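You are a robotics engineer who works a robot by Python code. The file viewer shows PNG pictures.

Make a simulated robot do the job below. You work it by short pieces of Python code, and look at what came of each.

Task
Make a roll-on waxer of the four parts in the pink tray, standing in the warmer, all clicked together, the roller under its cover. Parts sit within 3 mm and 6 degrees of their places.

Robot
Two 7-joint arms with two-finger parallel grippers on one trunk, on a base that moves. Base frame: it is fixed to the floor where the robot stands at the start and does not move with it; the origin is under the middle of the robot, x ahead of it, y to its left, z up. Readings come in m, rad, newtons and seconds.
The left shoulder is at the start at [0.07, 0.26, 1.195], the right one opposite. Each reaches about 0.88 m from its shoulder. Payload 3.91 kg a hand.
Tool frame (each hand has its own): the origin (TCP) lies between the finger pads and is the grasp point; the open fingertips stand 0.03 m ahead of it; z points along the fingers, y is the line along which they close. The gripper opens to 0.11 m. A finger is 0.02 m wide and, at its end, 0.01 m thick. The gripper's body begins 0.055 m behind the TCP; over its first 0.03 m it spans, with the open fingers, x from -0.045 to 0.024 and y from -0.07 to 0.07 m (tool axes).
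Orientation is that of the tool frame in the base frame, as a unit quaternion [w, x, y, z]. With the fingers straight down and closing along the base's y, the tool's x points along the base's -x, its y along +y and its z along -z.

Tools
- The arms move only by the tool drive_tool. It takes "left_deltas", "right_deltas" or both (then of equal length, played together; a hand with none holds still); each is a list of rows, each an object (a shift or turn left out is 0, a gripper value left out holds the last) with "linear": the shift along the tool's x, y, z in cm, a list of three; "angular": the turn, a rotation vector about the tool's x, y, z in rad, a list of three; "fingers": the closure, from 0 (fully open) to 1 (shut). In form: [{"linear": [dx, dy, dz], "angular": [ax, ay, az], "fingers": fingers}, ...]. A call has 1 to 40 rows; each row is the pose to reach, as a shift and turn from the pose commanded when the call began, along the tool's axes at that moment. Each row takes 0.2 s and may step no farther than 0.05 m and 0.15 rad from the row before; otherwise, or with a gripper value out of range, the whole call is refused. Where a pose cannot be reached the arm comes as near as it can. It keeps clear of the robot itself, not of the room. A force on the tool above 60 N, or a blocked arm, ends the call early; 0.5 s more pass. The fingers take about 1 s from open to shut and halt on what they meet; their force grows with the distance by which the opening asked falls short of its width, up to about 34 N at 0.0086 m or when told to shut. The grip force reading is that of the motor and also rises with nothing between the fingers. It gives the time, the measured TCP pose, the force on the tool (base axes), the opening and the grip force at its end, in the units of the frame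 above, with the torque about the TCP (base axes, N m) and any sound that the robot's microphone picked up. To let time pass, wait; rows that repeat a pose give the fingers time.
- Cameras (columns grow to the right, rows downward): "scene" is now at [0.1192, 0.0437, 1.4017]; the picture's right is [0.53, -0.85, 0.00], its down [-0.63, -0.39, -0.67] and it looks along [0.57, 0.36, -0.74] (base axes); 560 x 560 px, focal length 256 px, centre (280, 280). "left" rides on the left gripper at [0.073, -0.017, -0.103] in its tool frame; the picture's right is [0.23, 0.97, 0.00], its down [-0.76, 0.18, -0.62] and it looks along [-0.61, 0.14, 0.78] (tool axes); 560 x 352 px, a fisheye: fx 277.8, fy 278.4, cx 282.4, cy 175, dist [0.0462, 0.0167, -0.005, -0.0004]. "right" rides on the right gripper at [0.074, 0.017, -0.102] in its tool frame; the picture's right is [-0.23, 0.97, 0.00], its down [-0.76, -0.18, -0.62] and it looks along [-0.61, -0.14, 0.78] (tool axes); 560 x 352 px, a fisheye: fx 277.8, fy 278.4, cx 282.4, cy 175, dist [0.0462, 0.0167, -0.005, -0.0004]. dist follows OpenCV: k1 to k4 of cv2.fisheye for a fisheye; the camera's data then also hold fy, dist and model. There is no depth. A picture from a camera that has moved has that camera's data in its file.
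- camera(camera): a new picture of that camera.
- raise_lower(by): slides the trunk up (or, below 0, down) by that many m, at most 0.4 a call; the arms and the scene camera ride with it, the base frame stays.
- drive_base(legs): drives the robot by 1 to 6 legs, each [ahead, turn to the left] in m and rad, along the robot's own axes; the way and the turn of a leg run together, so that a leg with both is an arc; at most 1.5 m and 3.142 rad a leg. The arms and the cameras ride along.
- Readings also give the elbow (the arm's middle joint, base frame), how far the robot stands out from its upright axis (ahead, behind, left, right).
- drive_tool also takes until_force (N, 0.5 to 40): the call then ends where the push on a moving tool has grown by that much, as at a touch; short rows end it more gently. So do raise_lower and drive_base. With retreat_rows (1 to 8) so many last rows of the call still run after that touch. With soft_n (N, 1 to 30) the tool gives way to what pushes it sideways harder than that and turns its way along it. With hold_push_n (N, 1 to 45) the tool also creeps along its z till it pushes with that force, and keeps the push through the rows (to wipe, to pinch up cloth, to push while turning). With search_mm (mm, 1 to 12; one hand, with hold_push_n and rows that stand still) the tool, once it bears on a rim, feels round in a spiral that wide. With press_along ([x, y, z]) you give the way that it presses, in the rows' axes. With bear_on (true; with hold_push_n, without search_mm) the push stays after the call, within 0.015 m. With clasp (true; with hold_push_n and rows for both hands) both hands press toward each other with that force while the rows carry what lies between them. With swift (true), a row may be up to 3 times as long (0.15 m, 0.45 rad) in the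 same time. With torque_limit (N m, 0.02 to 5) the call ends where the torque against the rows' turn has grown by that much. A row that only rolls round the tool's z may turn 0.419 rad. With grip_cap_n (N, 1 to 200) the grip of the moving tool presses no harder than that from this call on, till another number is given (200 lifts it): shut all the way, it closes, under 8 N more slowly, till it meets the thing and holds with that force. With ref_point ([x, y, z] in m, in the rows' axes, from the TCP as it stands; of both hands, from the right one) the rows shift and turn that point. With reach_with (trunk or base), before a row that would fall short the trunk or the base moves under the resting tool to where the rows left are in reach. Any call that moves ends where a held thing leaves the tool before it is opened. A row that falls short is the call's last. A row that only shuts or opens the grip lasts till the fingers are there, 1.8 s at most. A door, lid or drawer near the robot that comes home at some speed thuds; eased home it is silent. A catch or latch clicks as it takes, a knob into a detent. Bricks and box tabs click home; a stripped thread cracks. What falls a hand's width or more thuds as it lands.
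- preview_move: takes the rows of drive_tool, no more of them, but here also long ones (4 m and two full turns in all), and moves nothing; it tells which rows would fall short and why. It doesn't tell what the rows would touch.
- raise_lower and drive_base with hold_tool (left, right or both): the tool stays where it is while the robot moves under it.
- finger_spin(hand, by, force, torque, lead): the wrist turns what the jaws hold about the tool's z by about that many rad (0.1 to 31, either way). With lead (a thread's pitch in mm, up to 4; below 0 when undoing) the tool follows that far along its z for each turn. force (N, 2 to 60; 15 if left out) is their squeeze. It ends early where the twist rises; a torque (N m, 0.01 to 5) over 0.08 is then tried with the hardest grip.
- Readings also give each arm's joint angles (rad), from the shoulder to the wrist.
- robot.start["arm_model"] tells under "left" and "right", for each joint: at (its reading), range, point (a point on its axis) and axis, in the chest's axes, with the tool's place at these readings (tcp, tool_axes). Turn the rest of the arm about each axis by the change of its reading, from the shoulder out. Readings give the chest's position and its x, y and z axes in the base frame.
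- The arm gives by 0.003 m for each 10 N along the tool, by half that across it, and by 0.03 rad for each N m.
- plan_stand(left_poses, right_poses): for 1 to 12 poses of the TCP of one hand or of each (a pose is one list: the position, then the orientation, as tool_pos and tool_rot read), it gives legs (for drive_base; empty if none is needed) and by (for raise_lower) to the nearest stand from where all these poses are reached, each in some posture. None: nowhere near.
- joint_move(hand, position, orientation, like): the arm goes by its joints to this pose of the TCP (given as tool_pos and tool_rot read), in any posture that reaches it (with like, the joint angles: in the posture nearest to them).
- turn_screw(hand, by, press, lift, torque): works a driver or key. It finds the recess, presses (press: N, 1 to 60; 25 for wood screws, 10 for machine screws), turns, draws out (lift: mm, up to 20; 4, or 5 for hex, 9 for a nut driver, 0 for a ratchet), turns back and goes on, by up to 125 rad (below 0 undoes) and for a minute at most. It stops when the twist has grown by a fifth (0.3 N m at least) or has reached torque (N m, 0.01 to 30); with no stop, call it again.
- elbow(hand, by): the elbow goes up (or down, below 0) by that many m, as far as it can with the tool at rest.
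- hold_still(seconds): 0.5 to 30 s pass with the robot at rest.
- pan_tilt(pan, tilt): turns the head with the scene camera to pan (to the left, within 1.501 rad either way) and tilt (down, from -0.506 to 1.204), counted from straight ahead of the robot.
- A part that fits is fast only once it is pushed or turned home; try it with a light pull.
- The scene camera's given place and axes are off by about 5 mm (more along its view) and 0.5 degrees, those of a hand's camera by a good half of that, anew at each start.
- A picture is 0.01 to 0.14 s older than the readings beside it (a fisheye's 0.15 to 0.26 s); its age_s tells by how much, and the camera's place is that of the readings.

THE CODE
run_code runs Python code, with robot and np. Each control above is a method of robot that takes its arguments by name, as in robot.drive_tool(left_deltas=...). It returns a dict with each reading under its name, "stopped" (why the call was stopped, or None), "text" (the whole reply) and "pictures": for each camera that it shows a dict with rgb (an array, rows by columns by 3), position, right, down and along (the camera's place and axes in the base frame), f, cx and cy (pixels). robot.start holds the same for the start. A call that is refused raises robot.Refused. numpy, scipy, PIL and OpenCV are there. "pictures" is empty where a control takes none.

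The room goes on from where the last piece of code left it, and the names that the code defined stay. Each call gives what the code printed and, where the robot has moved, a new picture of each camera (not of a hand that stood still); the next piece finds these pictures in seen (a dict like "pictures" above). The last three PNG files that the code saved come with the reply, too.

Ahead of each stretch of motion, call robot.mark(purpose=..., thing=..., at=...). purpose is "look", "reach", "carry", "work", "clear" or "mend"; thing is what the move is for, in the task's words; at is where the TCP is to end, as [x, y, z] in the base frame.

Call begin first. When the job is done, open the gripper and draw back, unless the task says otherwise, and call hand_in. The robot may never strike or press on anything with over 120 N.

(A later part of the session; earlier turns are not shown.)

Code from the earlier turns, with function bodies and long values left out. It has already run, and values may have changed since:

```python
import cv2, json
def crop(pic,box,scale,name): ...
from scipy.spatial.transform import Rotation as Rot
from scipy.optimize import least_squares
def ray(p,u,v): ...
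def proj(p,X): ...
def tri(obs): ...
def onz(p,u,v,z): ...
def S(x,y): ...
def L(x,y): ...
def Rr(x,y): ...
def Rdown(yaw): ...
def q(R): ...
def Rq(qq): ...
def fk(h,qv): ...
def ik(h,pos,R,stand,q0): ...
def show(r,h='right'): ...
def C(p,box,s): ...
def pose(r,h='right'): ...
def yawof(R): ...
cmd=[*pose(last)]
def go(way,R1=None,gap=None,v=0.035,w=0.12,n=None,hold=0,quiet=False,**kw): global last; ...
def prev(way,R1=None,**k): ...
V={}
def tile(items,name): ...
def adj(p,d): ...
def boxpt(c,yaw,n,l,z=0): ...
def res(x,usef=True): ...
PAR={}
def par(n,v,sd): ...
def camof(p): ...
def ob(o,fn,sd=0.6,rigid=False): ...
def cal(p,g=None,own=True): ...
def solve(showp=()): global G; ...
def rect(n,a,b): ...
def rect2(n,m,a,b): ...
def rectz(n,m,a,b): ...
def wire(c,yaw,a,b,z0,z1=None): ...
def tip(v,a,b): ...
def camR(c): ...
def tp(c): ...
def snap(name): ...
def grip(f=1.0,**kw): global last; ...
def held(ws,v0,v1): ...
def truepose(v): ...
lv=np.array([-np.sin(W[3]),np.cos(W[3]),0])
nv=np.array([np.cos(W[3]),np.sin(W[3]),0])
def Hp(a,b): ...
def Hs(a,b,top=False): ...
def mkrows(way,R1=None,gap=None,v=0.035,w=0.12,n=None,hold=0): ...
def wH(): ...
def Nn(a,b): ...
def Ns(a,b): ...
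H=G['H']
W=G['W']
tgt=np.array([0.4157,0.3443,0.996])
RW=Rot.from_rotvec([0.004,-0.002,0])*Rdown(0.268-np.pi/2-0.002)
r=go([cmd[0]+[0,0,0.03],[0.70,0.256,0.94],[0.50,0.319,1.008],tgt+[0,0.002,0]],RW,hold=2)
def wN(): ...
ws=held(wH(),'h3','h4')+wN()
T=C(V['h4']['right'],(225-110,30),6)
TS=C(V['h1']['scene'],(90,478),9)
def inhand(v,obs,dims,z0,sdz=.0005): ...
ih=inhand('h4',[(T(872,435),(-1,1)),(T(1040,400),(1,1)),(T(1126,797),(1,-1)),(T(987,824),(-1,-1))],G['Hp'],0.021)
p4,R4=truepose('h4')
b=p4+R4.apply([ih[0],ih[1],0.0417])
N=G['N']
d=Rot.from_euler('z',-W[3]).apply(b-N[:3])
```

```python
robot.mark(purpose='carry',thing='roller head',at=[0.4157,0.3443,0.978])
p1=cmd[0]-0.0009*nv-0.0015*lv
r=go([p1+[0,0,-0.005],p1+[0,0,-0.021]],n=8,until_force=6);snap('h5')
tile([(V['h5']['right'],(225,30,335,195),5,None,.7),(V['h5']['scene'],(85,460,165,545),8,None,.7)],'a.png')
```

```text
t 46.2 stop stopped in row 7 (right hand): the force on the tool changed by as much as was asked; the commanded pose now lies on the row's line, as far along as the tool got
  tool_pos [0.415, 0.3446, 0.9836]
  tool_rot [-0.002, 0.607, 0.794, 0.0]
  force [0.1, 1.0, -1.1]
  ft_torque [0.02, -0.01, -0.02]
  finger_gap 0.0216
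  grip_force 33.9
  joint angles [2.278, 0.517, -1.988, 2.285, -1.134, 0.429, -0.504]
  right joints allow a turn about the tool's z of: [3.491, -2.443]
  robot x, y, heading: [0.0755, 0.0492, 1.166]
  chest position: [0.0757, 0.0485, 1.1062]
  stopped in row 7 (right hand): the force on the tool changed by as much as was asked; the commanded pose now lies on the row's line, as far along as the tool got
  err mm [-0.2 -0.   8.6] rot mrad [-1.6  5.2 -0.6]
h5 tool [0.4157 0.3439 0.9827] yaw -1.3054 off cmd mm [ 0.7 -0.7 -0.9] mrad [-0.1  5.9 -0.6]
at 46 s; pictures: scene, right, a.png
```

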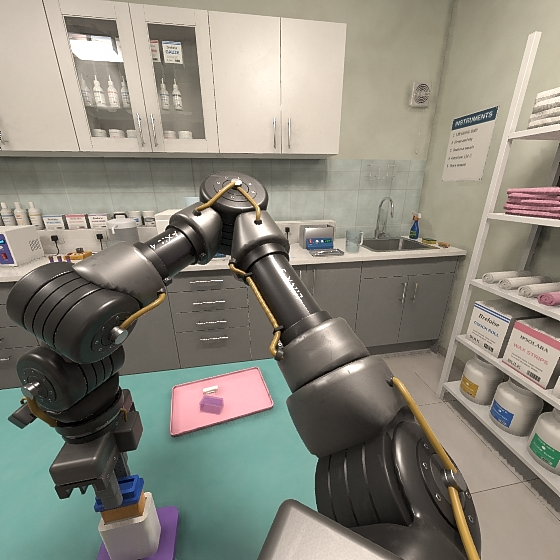

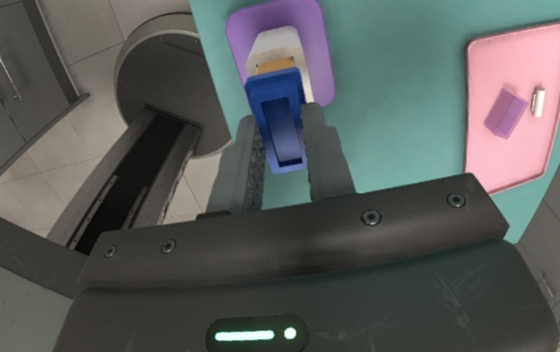

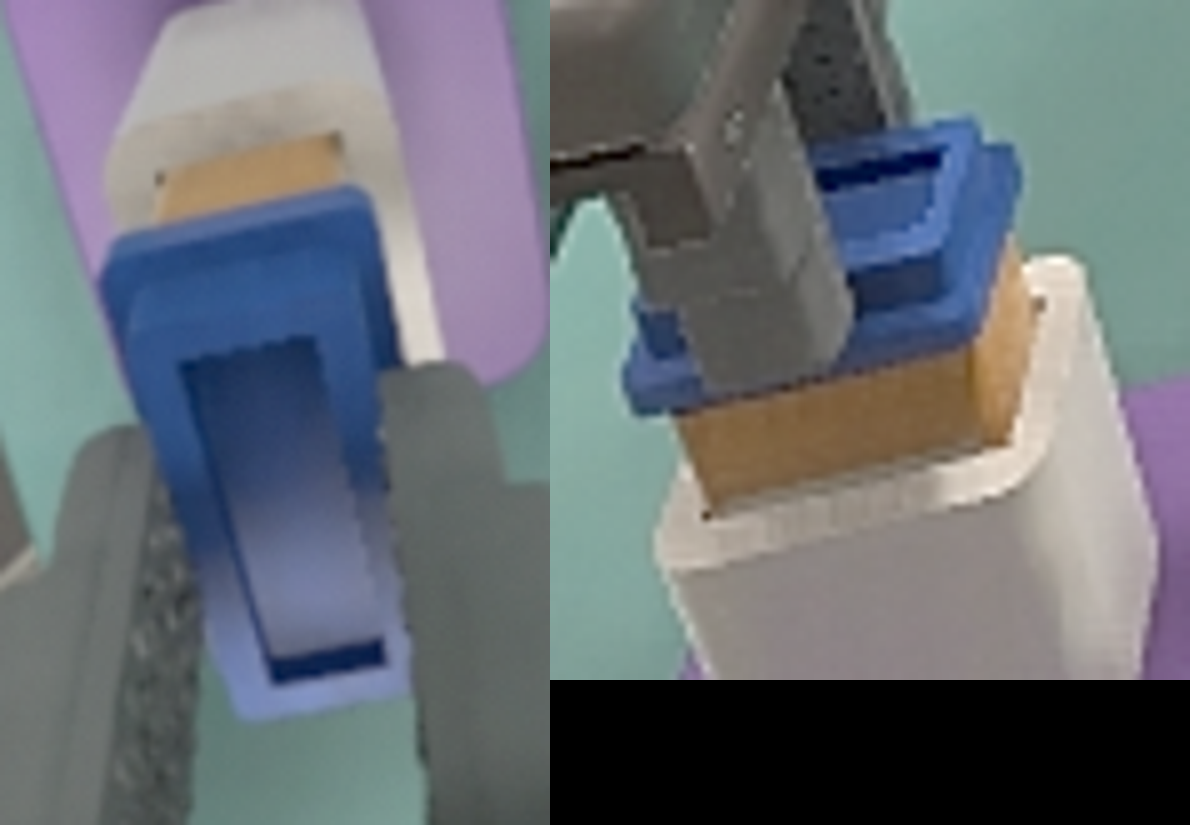

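```python
robot.mark(purpose='work',thing='roller head',at=[0.4157,0.3443,0.978])
r=go([cmd[0]+[0,0,-0.017]],n=10,until_force=28);snap('h6')
tile([(V['h6']['right'],(225,30,335,195),5,None,.7),(V['h6']['scene'],(85,460,165,545),8,None,.7)],'a.png')
```

```text
t 48.3 stop None
  tool_pos [0.415, 0.3438, 0.9771]
  tool_rot [-0.002, 0.608, 0.794, 0.005]
  force [3.9, 0.7, 26.3]
  ft_torque [-0.06, -0.16, 0.05]
  finger_gap 0.0216
  grip_force 33.6
  joint angles [2.262, 0.515, -1.988, 2.292, -1.136, 0.401, -0.497]
  right joints allow a turn about the tool's z of: [3.491, -2.443]
  robot x, y, heading: [0.0755, 0.0492, 1.166]
  chest position: [0.0739, 0.0479, 1.1051]
  heard: snap
  err mm [ 0.  -0.8 10.5] rot mrad [ 6.4 -0.9 -2.2]
h6 tool [0.4149 0.3444 0.9773] yaw -1.3058 off cmd mm [-0.1 -0.2 10.7] mrad [ 7.1 -1.9 -1. ]
at 48 s; pictures: scene, right, a.png
```

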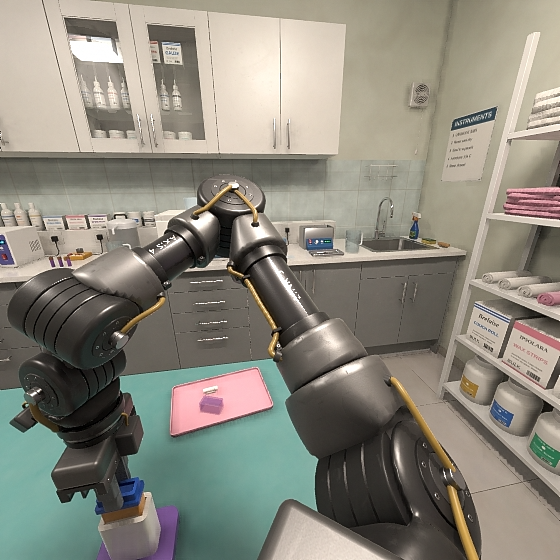

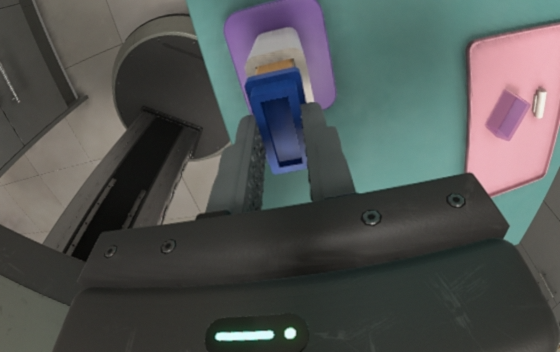

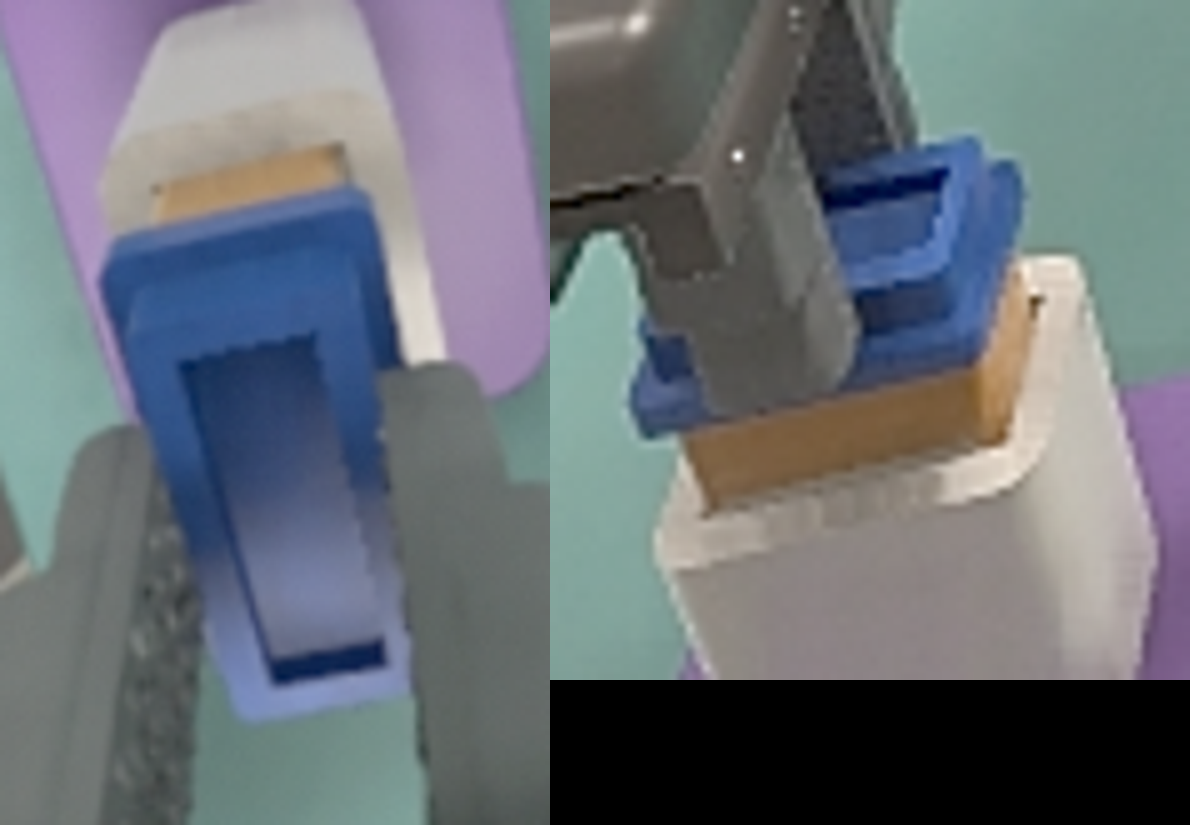

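```python
robot.mark(purpose='work',thing='roller head',at=[0.415,0.3443,0.980])
r=go([cmd[0]+[0,0,0.0135]],n=4,hold=3);snap('h7')
tile([(V['h7']['right'],(225,30,335,195),5,None,.7),(V['h7']['scene'],(85,460,165,545),8,None,.7)],'a.png')
```

```text
t 49.8 stop None
  tool_pos [0.4155, 0.3443, 0.9801]
  tool_rot [-0.002, 0.607, 0.794, 0.001]
  force [-0.3, 0.6, -1.4]
  ft_torque [-0.01, -0.01, 0.0]
  finger_gap 0.0216
  grip_force 34.2
  joint angles [2.267, 0.518, -1.983, 2.288, -1.14, 0.419, -0.503]
  right joints allow a turn about the tool's z of: [3.491, -2.443]
  robot x, y, heading: [0.0755, 0.0492, 1.166]
  chest position: [0.0756, 0.0497, 1.1062]
  err mm [ 0.5 -0.3  0. ] rot mrad [ 0.   4.  -0.6]
h7 tool [0.4161 0.3429 0.9806] yaw -1.3042 off cmd mm [ 1.1 -1.7  0.5] mrad [1.1 5.1 0.6]
at 50 s; pictures: scene, a.png
```

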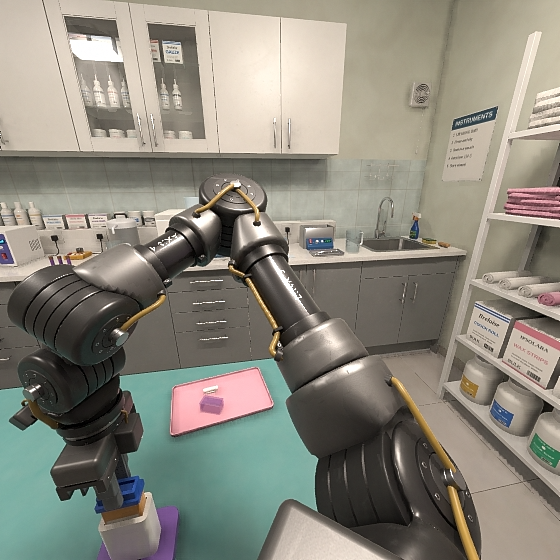

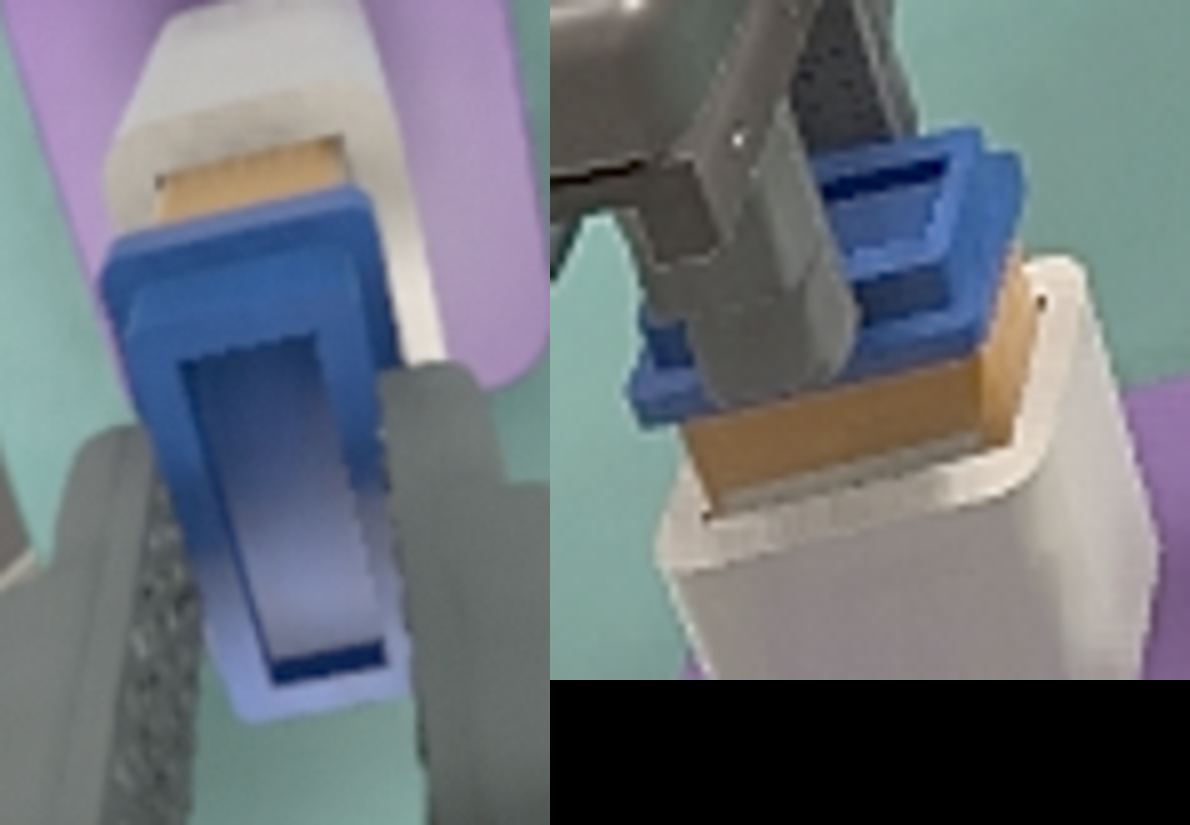

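```python
robot.mark(purpose='carry',thing='cartridge with head',at=[0.4155,0.3443,0.9775])
r=go([cmd[0]+[0,0,-0.003]],n=2,hold=1)
robot.mark(purpose='clear',thing='roller head',at=[0.4155,0.3443,1.01])
r=grip(1-0.036/0.11);snap('h8')
W=G['W']
# floor edge of the empty warmer
c=cal(V['w2']['right']);g=np.asarray(c['rgb']).astype(float).mean(2)
from scipy.ndimage import map_coordinates
zs=np.arange(0.818,0.845,0.001)
pr=[np.mean(map_coordinates(g,proj(c,np.array([boxpt([W[0],W[1],z],W[3],n,-W[5]/2) for n in np.linspace(-.008,.008,20)]))[:,::-1].T,order=1)) for z in zs]
print(np.c_[zs,pr].round(3).tolist())
tile([(V['h8']['right'],(225,40,335,195),6,None,.7),(V['h2']['right'],(125,148,185,208),12)],'a.png')
tile([(V['h4']['right'],(515,78,550,120),14),(V['c2']['right'],(265,120,300,152),14),(V['h8']['scene'],(198,380,224,398),18)],'b.png')
```

```text
t 50.5 stop None
  tool_pos [0.4147, 0.3449, 0.977]
  tool_rot [-0.003, 0.607, 0.794, 0.001]
  force [0.6, -0.3, 1.0]
  ft_torque [0.1, 0.01, -0.01]
  finger_gap 0.0216
  grip_force 34.2
  joint angles [2.26, 0.518, -1.984, 2.29, -1.14, 0.41, -0.501]
  right joints allow a turn about the tool's z of: [3.491, -2.443]
  robot x, y, heading: [0.0755, 0.0492, 1.166]
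  chest position: [0.0754, 0.0495, 1.1063]
  err mm [-0.3  0.3 -0.1] rot mrad [ 1.2  5.6 -0.6]
t 51.3 stop None
  tool_pos [0.4146, 0.3446, 0.9769]
  tool_rot [-0.001, 0.608, 0.794, 0.004]
  force [0.1, 0.4, 0.4]
  ft_torque [0.0, 0.0, -0.03]
  finger_gap 0.0359
  grip_force 0.0
  joint angles [2.262, 0.513, -1.983, 2.295, -1.141, 0.405, -0.494]
  right joints allow a turn about the tool's z of: [3.491, -2.443]
  robot x, y, heading: [0.0755, 0.0492, 1.166]
  chest position: [0.0755, 0.0495, 1.1062]
h8 tool [0.4161 0.3438 0.9785] yaw -1.3041 off cmd mm [ 1.1 -0.8  1.4] mrad [ 4.8 -3.4  0.7]
[[0.818, 58.437], [0.819, 58.393], [0.82, 58.18], [0.821, 57.749], [0.822, 57.16], [0.823, 56.499], [0.824, 55.99], [0.825, 55.535], [0.826, 55.282], [0.827, 55.805], [0.828, 57.139], [0.829, 59.594], [0.83, 63.099], [0.831, 67.633], [0.832, 72.593], [0.833, 76.94], [0.834, 79.747], [0.835, 81.234], [0.836, 82.031], [0.837, 82.399], [0.838, 82.531], [0.839, 82.568], [0.84, 82.745], [0.841, 83.028], [0.842, 83.294], [0.843, 83.612], [0.844, 84.036], [0.845, 84.495]]
at 51 s; pictures: scene, right, a.png, b.png
```

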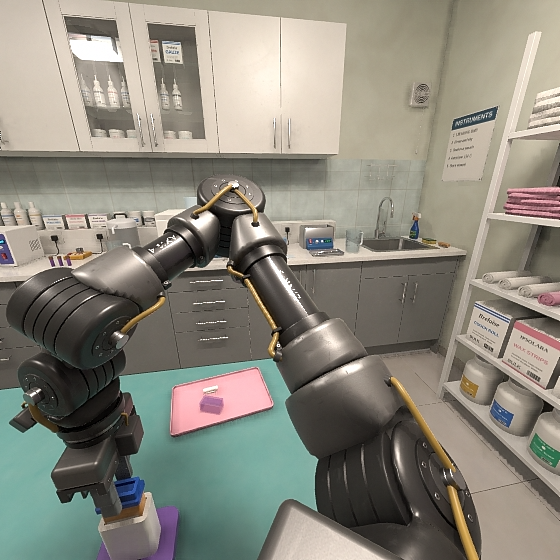

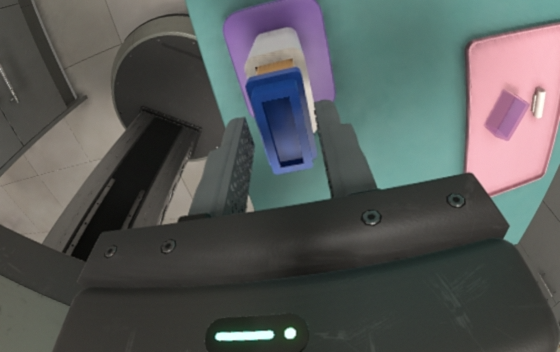

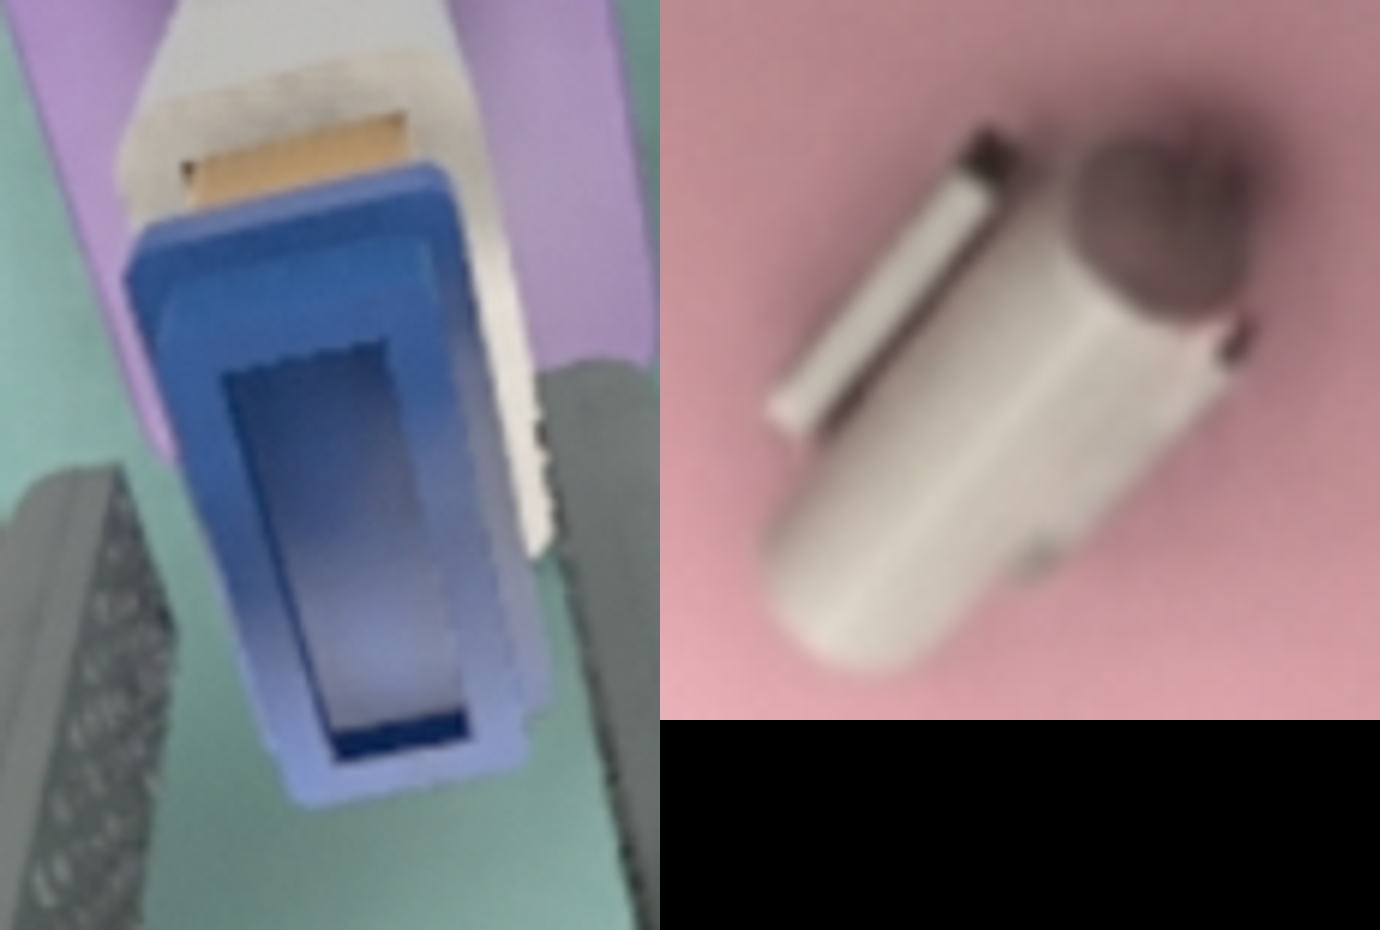

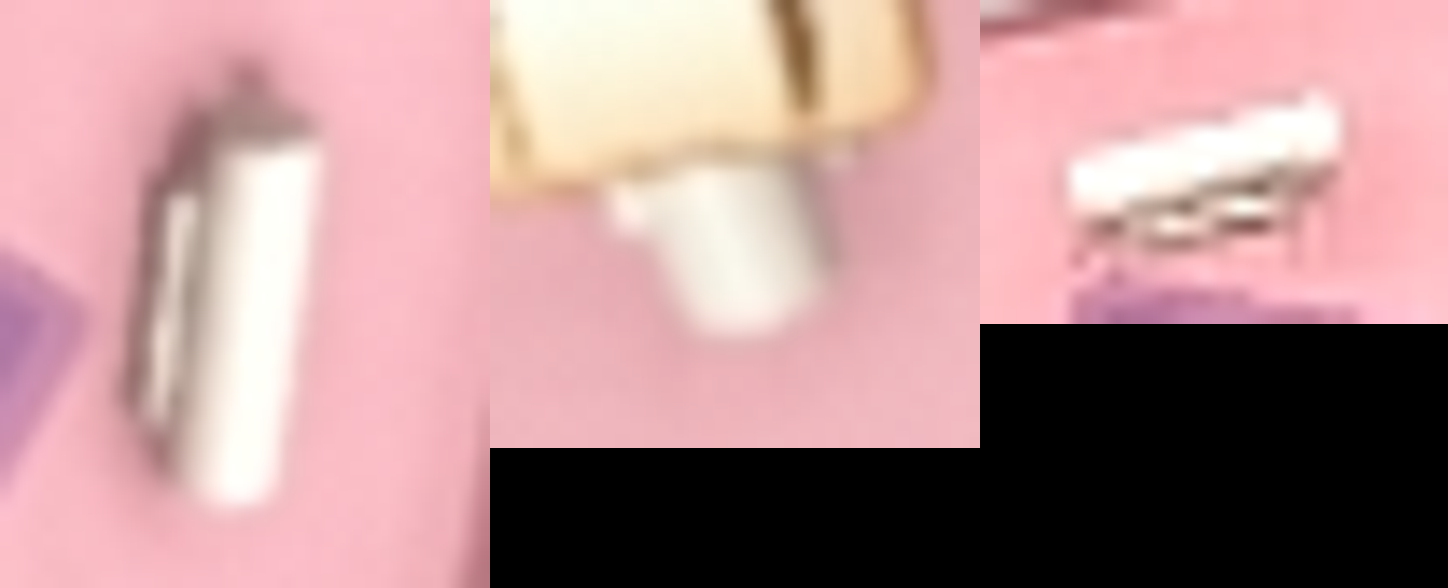

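```python
zr=G['floor'][0]+0.006
def oz(o,z): return onz(cal(o[0]),o[1],o[2],z)
e1=oz(C(V['h2']['right'],(125-55,148),12)(1160,228),zr);e1b=oz(C(V['h1']['right'],(140,118),14)(598,272),zr);e2=oz(C(V['h4']['right'],(515,78),14)(258,125),zr)
print(e1,e1b,e2,np.linalg.norm(e2-e1))
def cyl(c,yaw,r,Lr):
    t=np.linspace(0,2*np.pi,40)
    return [np.array([boxpt(c,yaw,r*np.cos(a),s*Lr/2,r*np.sin(a)) for a in t]) for s in(-1,1)]
def sil(c,rings):
    pts=np.concatenate([rings[0]*(1-t)+rings[1]*t for t in np.linspace(0,1,5)]);uv=proj(c,pts).astype(np.float32)
    h=cv2.convexHull(uv,returnPoints=False).ravel();return [pts[np.r_[h,h[0]]]]
dd=e2-(e1+e1b)/2;ry=np.arctan2(-dd[0],dd[1]);rc=(e2+(e1+e1b)/2)/2;print(rc,ry)
T=C(V['h8']['right'],(225,40),6)
ob(T(180,163),rect('W',-1,1),.4);ob(T(408,112),rect('W',1,1),.4)
par('Q',[.4157,.344,.957,.26],1)
def Qp(a,b): return lambda g: boxpt(g['Q'][:3],g['Q'][3],a*g['Hp'][0]/2,b*g['Hp'][1]/2)
for o,ab in [(T(219,373),(-1,1)),(T(387,339),(1,1)),(T(472,739),(1,-1)),(T(333,765),(-1,-1))]: ob(o,Qp(*ab),.4)
cy=cyl(rc,ry,.006,.039)
tile([(cal(V[v]['right']),b,s,cy+sil(cal(V[v]['right']),cy)) for v,b,s in [('h2',(125,148,185,208),10),('h4',(515,78,550,120),12),('c2',(265,100,300,152),12)]],'a.png')
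```

```text
[0.7686 0.3167 0.8094] [0.7701 0.3164 0.8094] [0.7544 0.3526 0.8094] 0.03858358349637195
[0.7619 0.3346 0.8094] 0.3926216263508839
at 51 s; pictures: a.png
```

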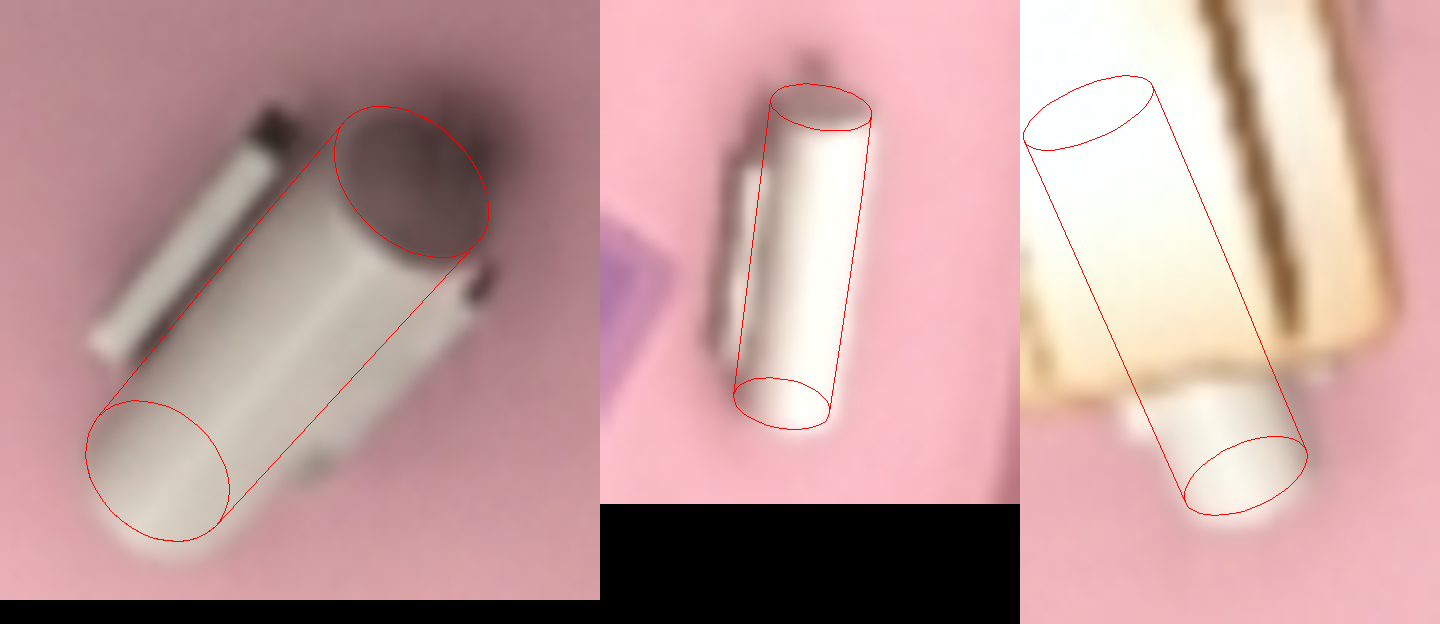

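```python
cmd[0]=(V['h8']['pose'][0]+V['h8']['raw'][0])/2
tgt=np.array([0.7619,0.3342,0.858])
robot.mark(purpose='reach',thing='roller',at=[0.7619,0.3342,0.839])
r=go([cmd[0]+[0,0,0.025],[0.50,0.342,1.005],[0.72,0.334,0.915],tgt+[0,-0.0015,0]],Rdown(0.39-np.pi/2-0.003),gap=0.024,hold=2);snap('r1')
cy=cyl([0.7619,0.3342,0.8098],ry,.0062,.0393);c=cal(V['r1']['right'])
tile([(c,(235,55,325,165),7),(c,(235,55,325,165),7,cy+sil(c,cy))],'a.png')
crop(V['r1']['right'],(0,0,560,352),2,'b.png')
```

```text
t 54.8 stop None
  tool_pos [0.7623, 0.3322, 0.8572]
  tool_rot [0.001, 0.555, 0.832, 0.0]
  force [0.2, -0.4, -0.2]
  ft_torque [0.0, -0.01, 0.03]
  finger_gap 0.0249
  grip_force 0.1
  joint angles [2.004, 0.929, -2.316, 1.435, -1.215, 0.302, -1.901]
  right joints allow a turn about the tool's z of: [4.887, -1.047]
  robot x, y, heading: [0.0755, 0.0492, 1.166]
  chest position: [0.0748, 0.0491, 1.1052]
  err mm [ 0.4 -0.5 -0.8] rot mrad [-1.1 -1.7  7.2]
r1 tool [0.7625 0.3332 0.8567] yaw -1.1794 off cmd mm [ 0.6  0.5 -1.3] mrad [ 2.6 -2.   4.4]
at 55 s; pictures: scene, right, a.png, b.png
```

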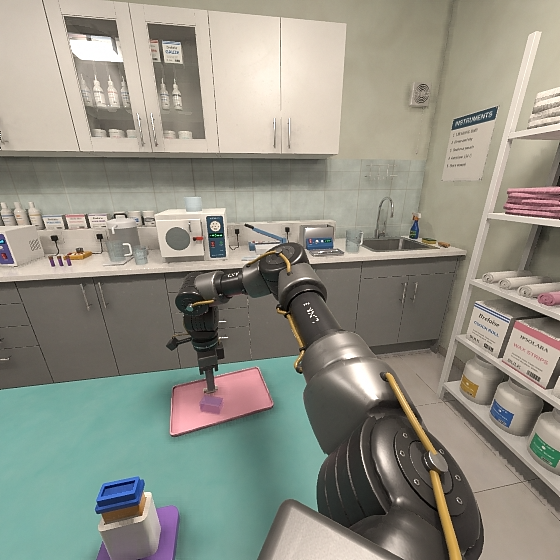

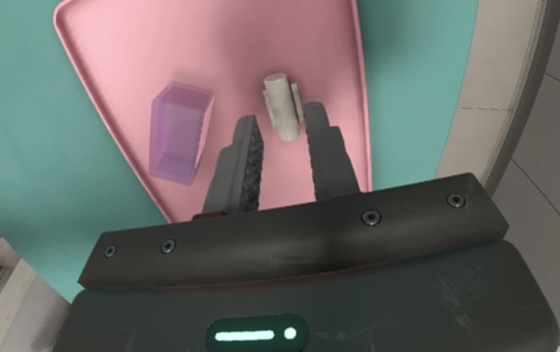

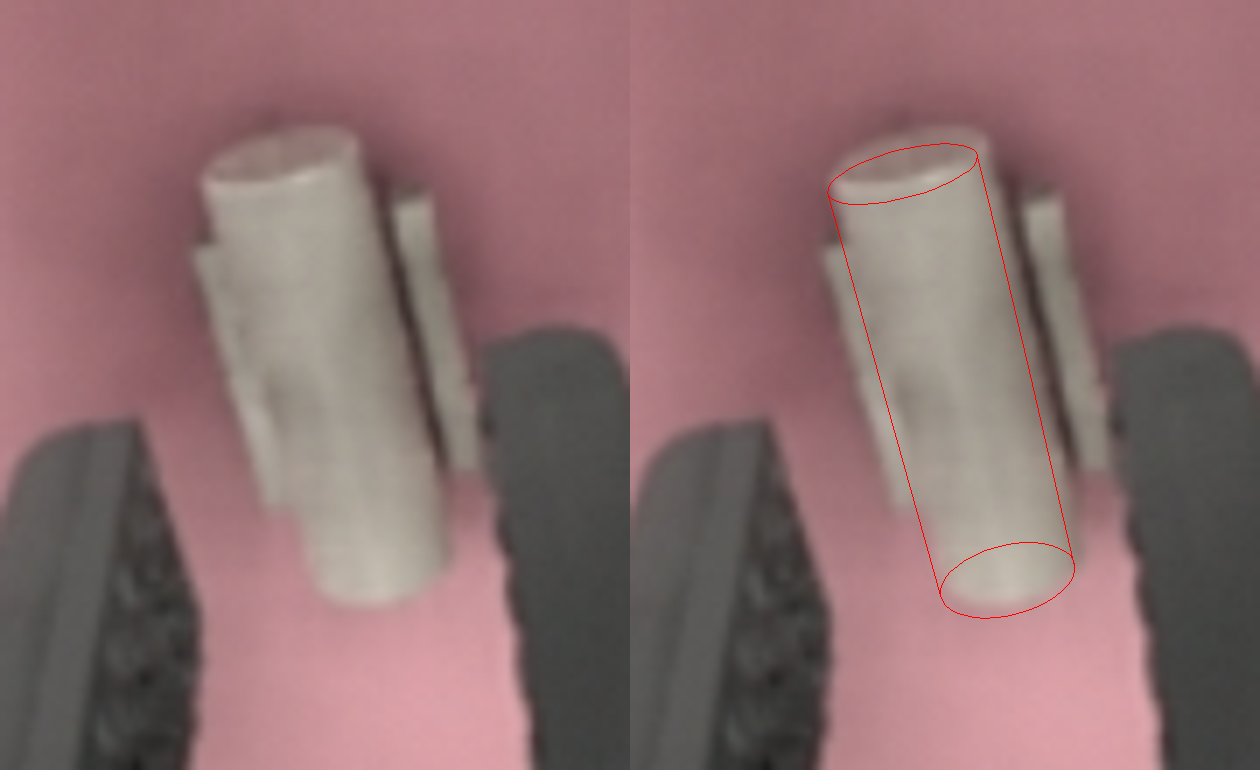

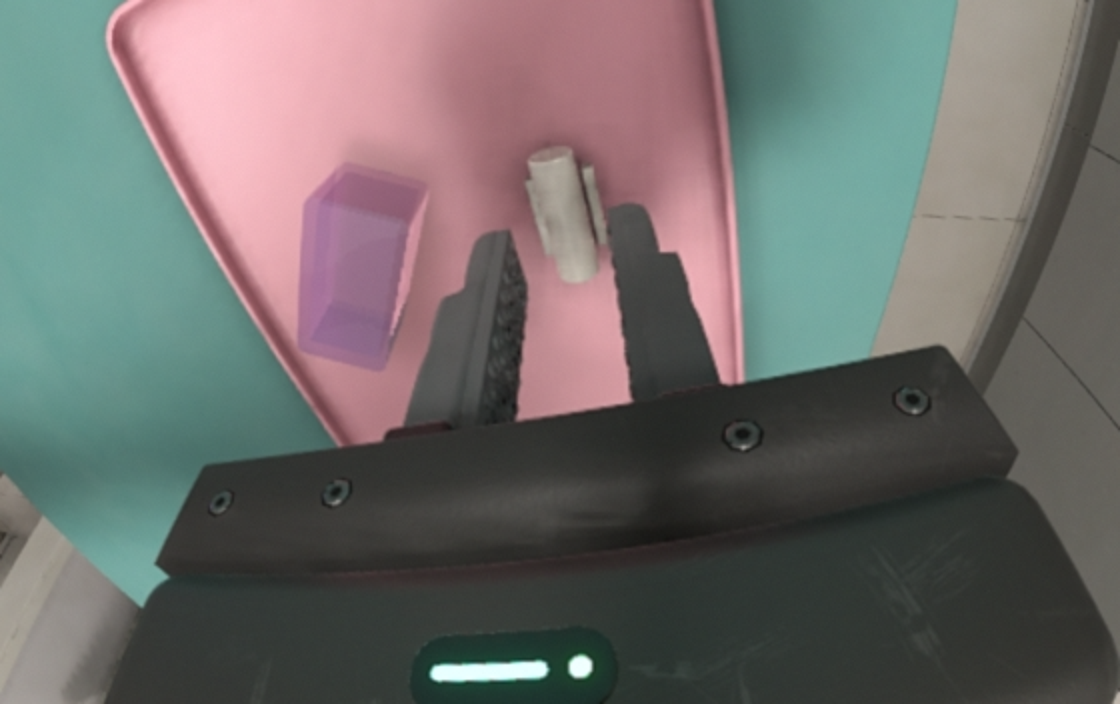

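```python
par('Ro',[.762,.335,.39,.0393,.0062],[1,1,1,1,.0002]);par('Rb',[.007,.010,.012,.003,0],1)
def Re(b): return lambda g: boxpt([g['Ro'][0],g['Ro'][1],g['floor'][0]+g['Ro'][4]],g['Ro'][2],0,b*g['Ro'][3]/2)
def Rb(a,outer,b,top=1): return lambda g: boxpt([g['Ro'][0],g['Ro'][1],g['floor'][0]+top*g['Rb'][3]],g['Ro'][2],g['Rb'][4]+a*g['Rb'][outer],b*g['Rb'][2])
T=C(V['r1']['right'],(235,55),7)
for o,f in [(T(280,158),Re(1)),(T(382,570),Re(-1)),(T(432,198),Rb(1,1,1)),(T(394,207),Rb(1,0,1)),(T(478,467),Rb(1,1,-1)),(T(447,472),Rb(1,0,-1)),(T(192,250),Rb(-1,1,1)),(T(268,510),Rb(-1,1,-1))]: ob(o,f,.5)
ob(T(137,418),tip('r1',1,-1),.5,True);ob(T(204,622),tip('r1',-1,-1),1,True);ob(T(483,345),tip('r1',1,1),.5,True);PAR['for1'][2][:]=.0002
T=C(V['h2']['right'],(125-55,148),12)
for o,f in [(T(1160,228),Re(-1)),(T(660+163*1.2,490*1.2),Re(1)),(T(955,170),Rb(1,1,-1)),(T(998,203),Rb(1,0,-1)),(T(765,410),Rb(1,1,1)),(T(800,440),Rb(1,0,1)),(T(990,122),Rb(1,1,-1,0)),(T(1022,160),Rb(1,0,-1,0))]: ob(o,f,.6)
T=C(V['h2']['right'],(225,50),6)
for o,ab in [(T(219,325),(-1,1)),(T(381,288),(1,1)),(T(470,684),(1,-1)),(T(332,709),(-1,-1))]: ob(o,Hp(*ab),.5)
T=C(V['h1']['right'],(140,118),14)
for o,f in [(T(598,272),Re(-1)),(T(388,218),Rb(1,1,-1)),(T(425,250),Rb(1,0,-1)),(T(158,490),Rb(1,1,1)),(T(193,513),Rb(1,0,1))]: ob(o,f,.6)
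solve(['r','f','floor','Ro','Rb','Q','W'])
print(truepose('r1')[0])
tile([(V['r1']['right'],(140,72,225,195),8)],'a.png')
tile([(V['r1']['scene'],(85,468,165,545),11,None,.8)],'b.png')
```

```text
rms 0.54 big []
r [-0.0001  0.0038  0.0005 -0.0047  0.0032 -0.0016] +- [0.0003 0.001  0.0012 0.0021 0.0012 0.0011]
f [0.0095 0.0009 0.0307] +- [0.0001 0.0002 0.0015]
floor [0.8036] +- [0.0016]
Ro [0.762  0.3351 0.3871 0.0397 0.0062] +- [0.0004 0.0004 0.0053 0.0004 0.0002]
Rb [0.007  0.0099 0.0128 0.0042 0.0008] +- [0.0002 0.0001 0.0001 0.0003 0.0002]
Q [0.4163 0.3445 0.9589 0.2576] +- [0.0003 0.0007 0.0019 0.0053]
W [0.4159 0.3433 0.9069 0.2708 0.0247 0.0503] +- [0.0003 0.0003 0.0016 0.0032 0.0002 0.0002]
[0.7624 0.3329 0.8569]
at 55 s; pictures: a.png, b.png
```

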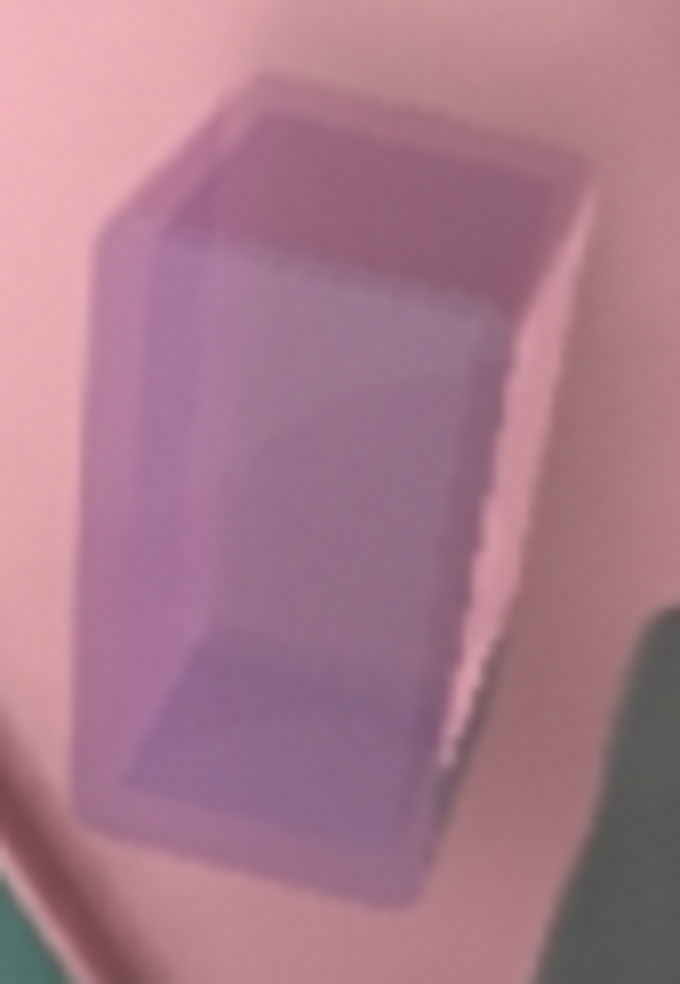

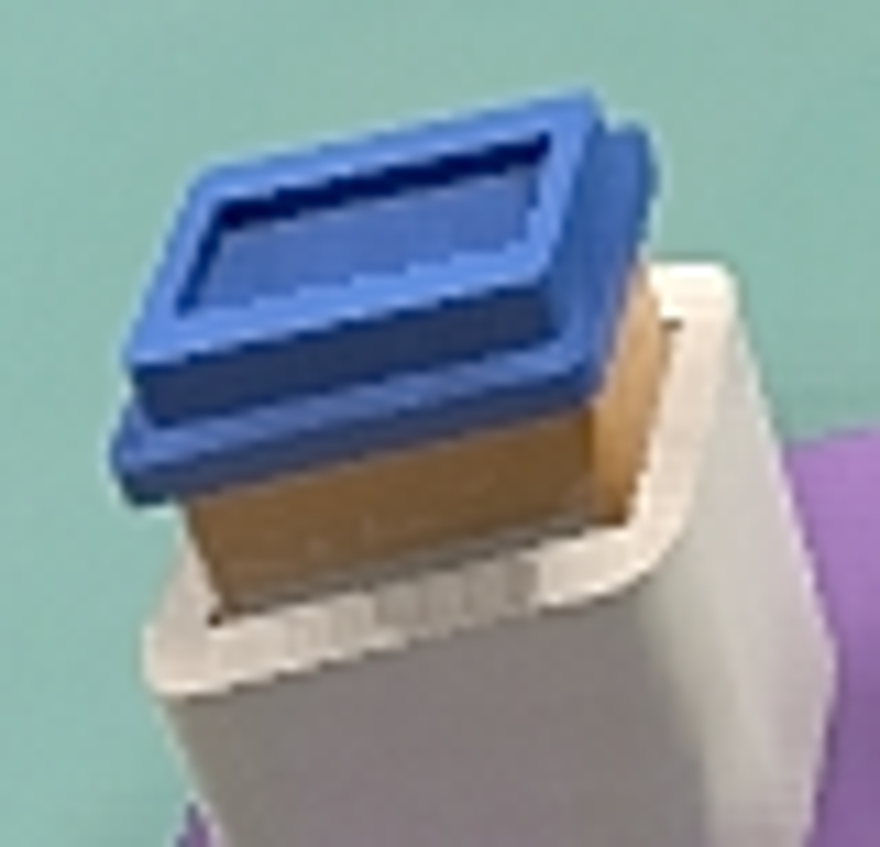

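```python
TS=C(V['r1']['scene'],(85,468),11)
for o,f in [(TS(208,625),rect('W',-1,1)),(TS(630,523),rect('W',-1,-1)),(TS(682,318),rect('W',1,-1)),(TS(215,205),Qp(1,1)),(TS(553,131),Qp(1,-1)),(TS(172,322),Qp(-1,1)),(TS(520,240),Qp(-1,-1))]: ob(o,f,.4)
T=C(V['r1']['right'],(140,72),8)
for o,f in [(T(92,222),rect('Cv',-1,1)),(T(520,312),rect('Cv',1,1)),(T(418,922),rect('Cv',1,-1)),(T(68,828),rect('Cv',-1,-1)),(T(255,68),rectz('Cv','floor',-1,1)),(T(603,157),rectz('Cv','floor',1,1))]: ob(o,f,.9)
Ro=G['Ro'];cmd[0]=truepose('r1')[0]
tgt=np.array([Ro[0],Ro[1],0.8365])
robot.mark(purpose='reach',thing='roller',at=[Ro[0],Ro[1],0.8385])
r=go([tgt+[0,0,0.0125]],Rot.from_rotvec([-0.001,0.002,-0.005])*cmd[1],gap=0.017,n=3,quiet=True)
r=go([tgt],n=7,until_force=2);snap('r2')
cy=cyl([Ro[0],Ro[1],0.8098],Ro[2],.0062,Ro[3]);c=cal(V['r2']['right'])
tile([(c,(235,65,325,175),7),(c,(235,65,325,175),7,cy+sil(c,cy))],'a.png')
```

```text
err mm [-0.2 -0.   0.7] rot mrad [-0.1 -3.7  7.8]
t 57.9 stop stopped in row 7 (right hand): the force on the tool changed by as much as was asked; the commanded pose now lies on the row's line, as far along as the tool got
  tool_pos [0.7607, 0.335, 0.8403]
  tool_rot [0.0, 0.557, 0.831, 0.001]
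  force [-0.3, 1.1, 0.0]
  ft_torque [0.01, 0.01, 0.02]
  finger_gap 0.0172
  grip_force 0.5
  joint angles [1.927, 0.935, -2.246, 1.412, -1.222, 0.264, -1.911]
  right joints allow a turn about the tool's z of: [4.887, -1.047]
  robot x, y, heading: [0.0755, 0.0492, 1.166]
  chest position: [0.0748, 0.0491, 1.1056]
  stopped in row 7 (right hand): the force on the tool changed by as much as was asked; the commanded pose now lies on the row's line, as far along as the tool got
  err mm [-1.3 -0.1  3.8] rot mrad [ 2.7 -3.1  7.8]
r2 tool [0.7622 0.3355 0.8403] yaw -1.1817 off cmd mm [1.5 0.5 0. ] mrad [ 1.  -3.5  7.1]
at 58 s; pictures: scene, right, a.png
```

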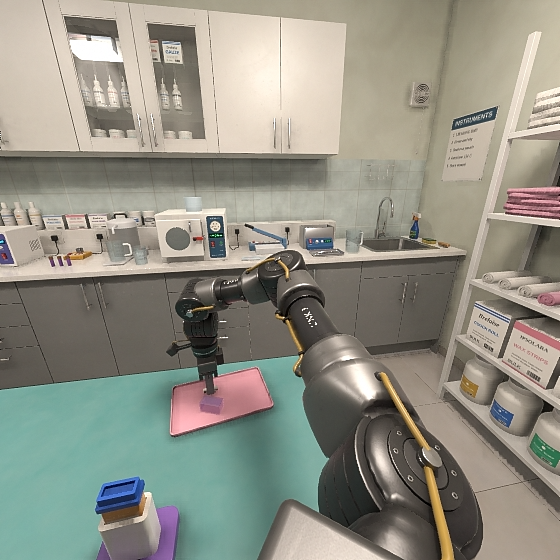

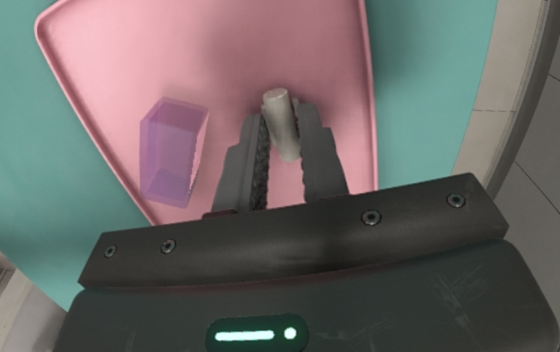

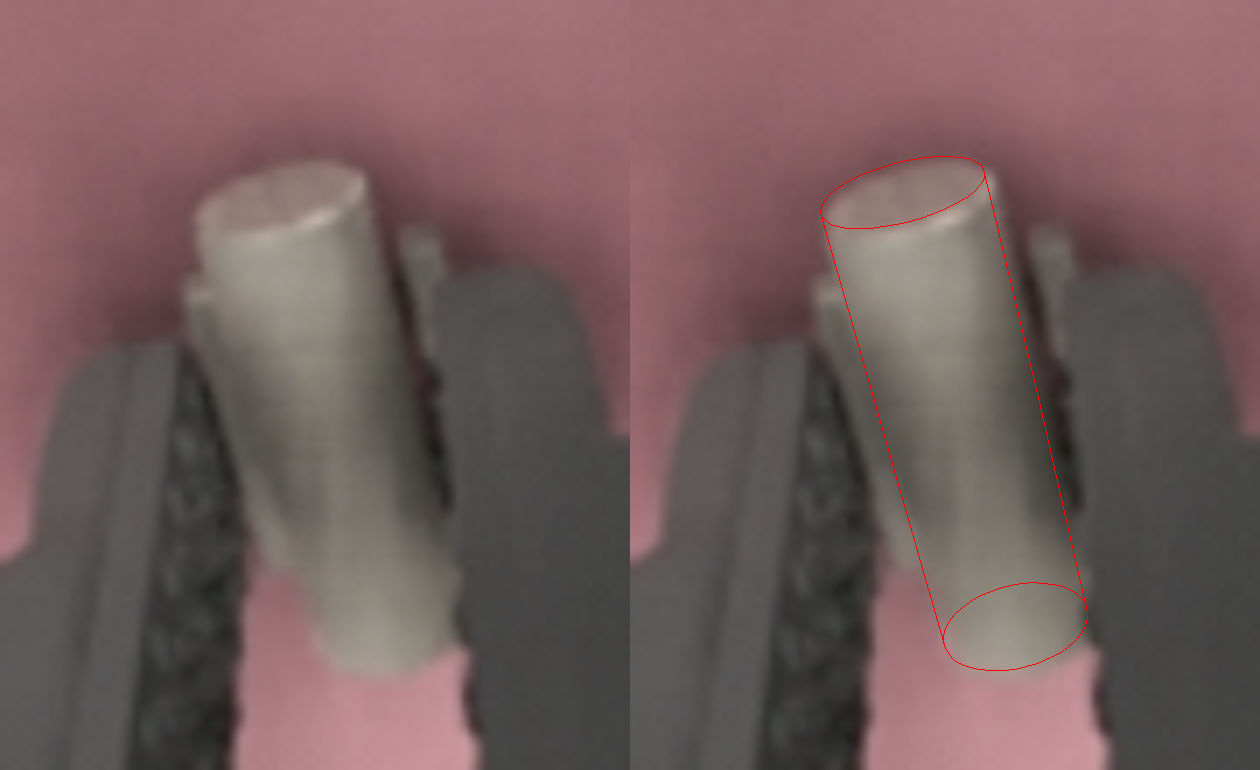

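```python
r=grip();snap('r3')
c=cal(V['r3']['right'])
tile([(c,(235,65,325,175),7),(c,(235,65,325,175),7,cy+sil(c,cy))],'a.png')
```

```text
t 58.4 stop None
  tool_pos [0.7608, 0.3351, 0.8404]
  tool_rot [0.0, 0.557, 0.831, 0.001]
  force [-0.3, 0.4, 1.1]
  ft_torque [0.03, 0.0, 0.04]
  finger_gap 0.0114
  grip_force 33.9
  joint angles [1.927, 0.935, -2.246, 1.412, -1.222, 0.264, -1.911]
  right joints allow a turn about the tool's z of: [4.887, -1.047]
  robot x, y, heading: [0.0755, 0.0492, 1.166]
  chest position: [0.0748, 0.0491, 1.1056]
r3 tool [0.7623 0.3356 0.8404] yaw -1.1817 off cmd mm [1.6 0.6 0.1] mrad [ 1.  -3.5  7. ]
at 58 s; pictures: scene, right, a.png
```

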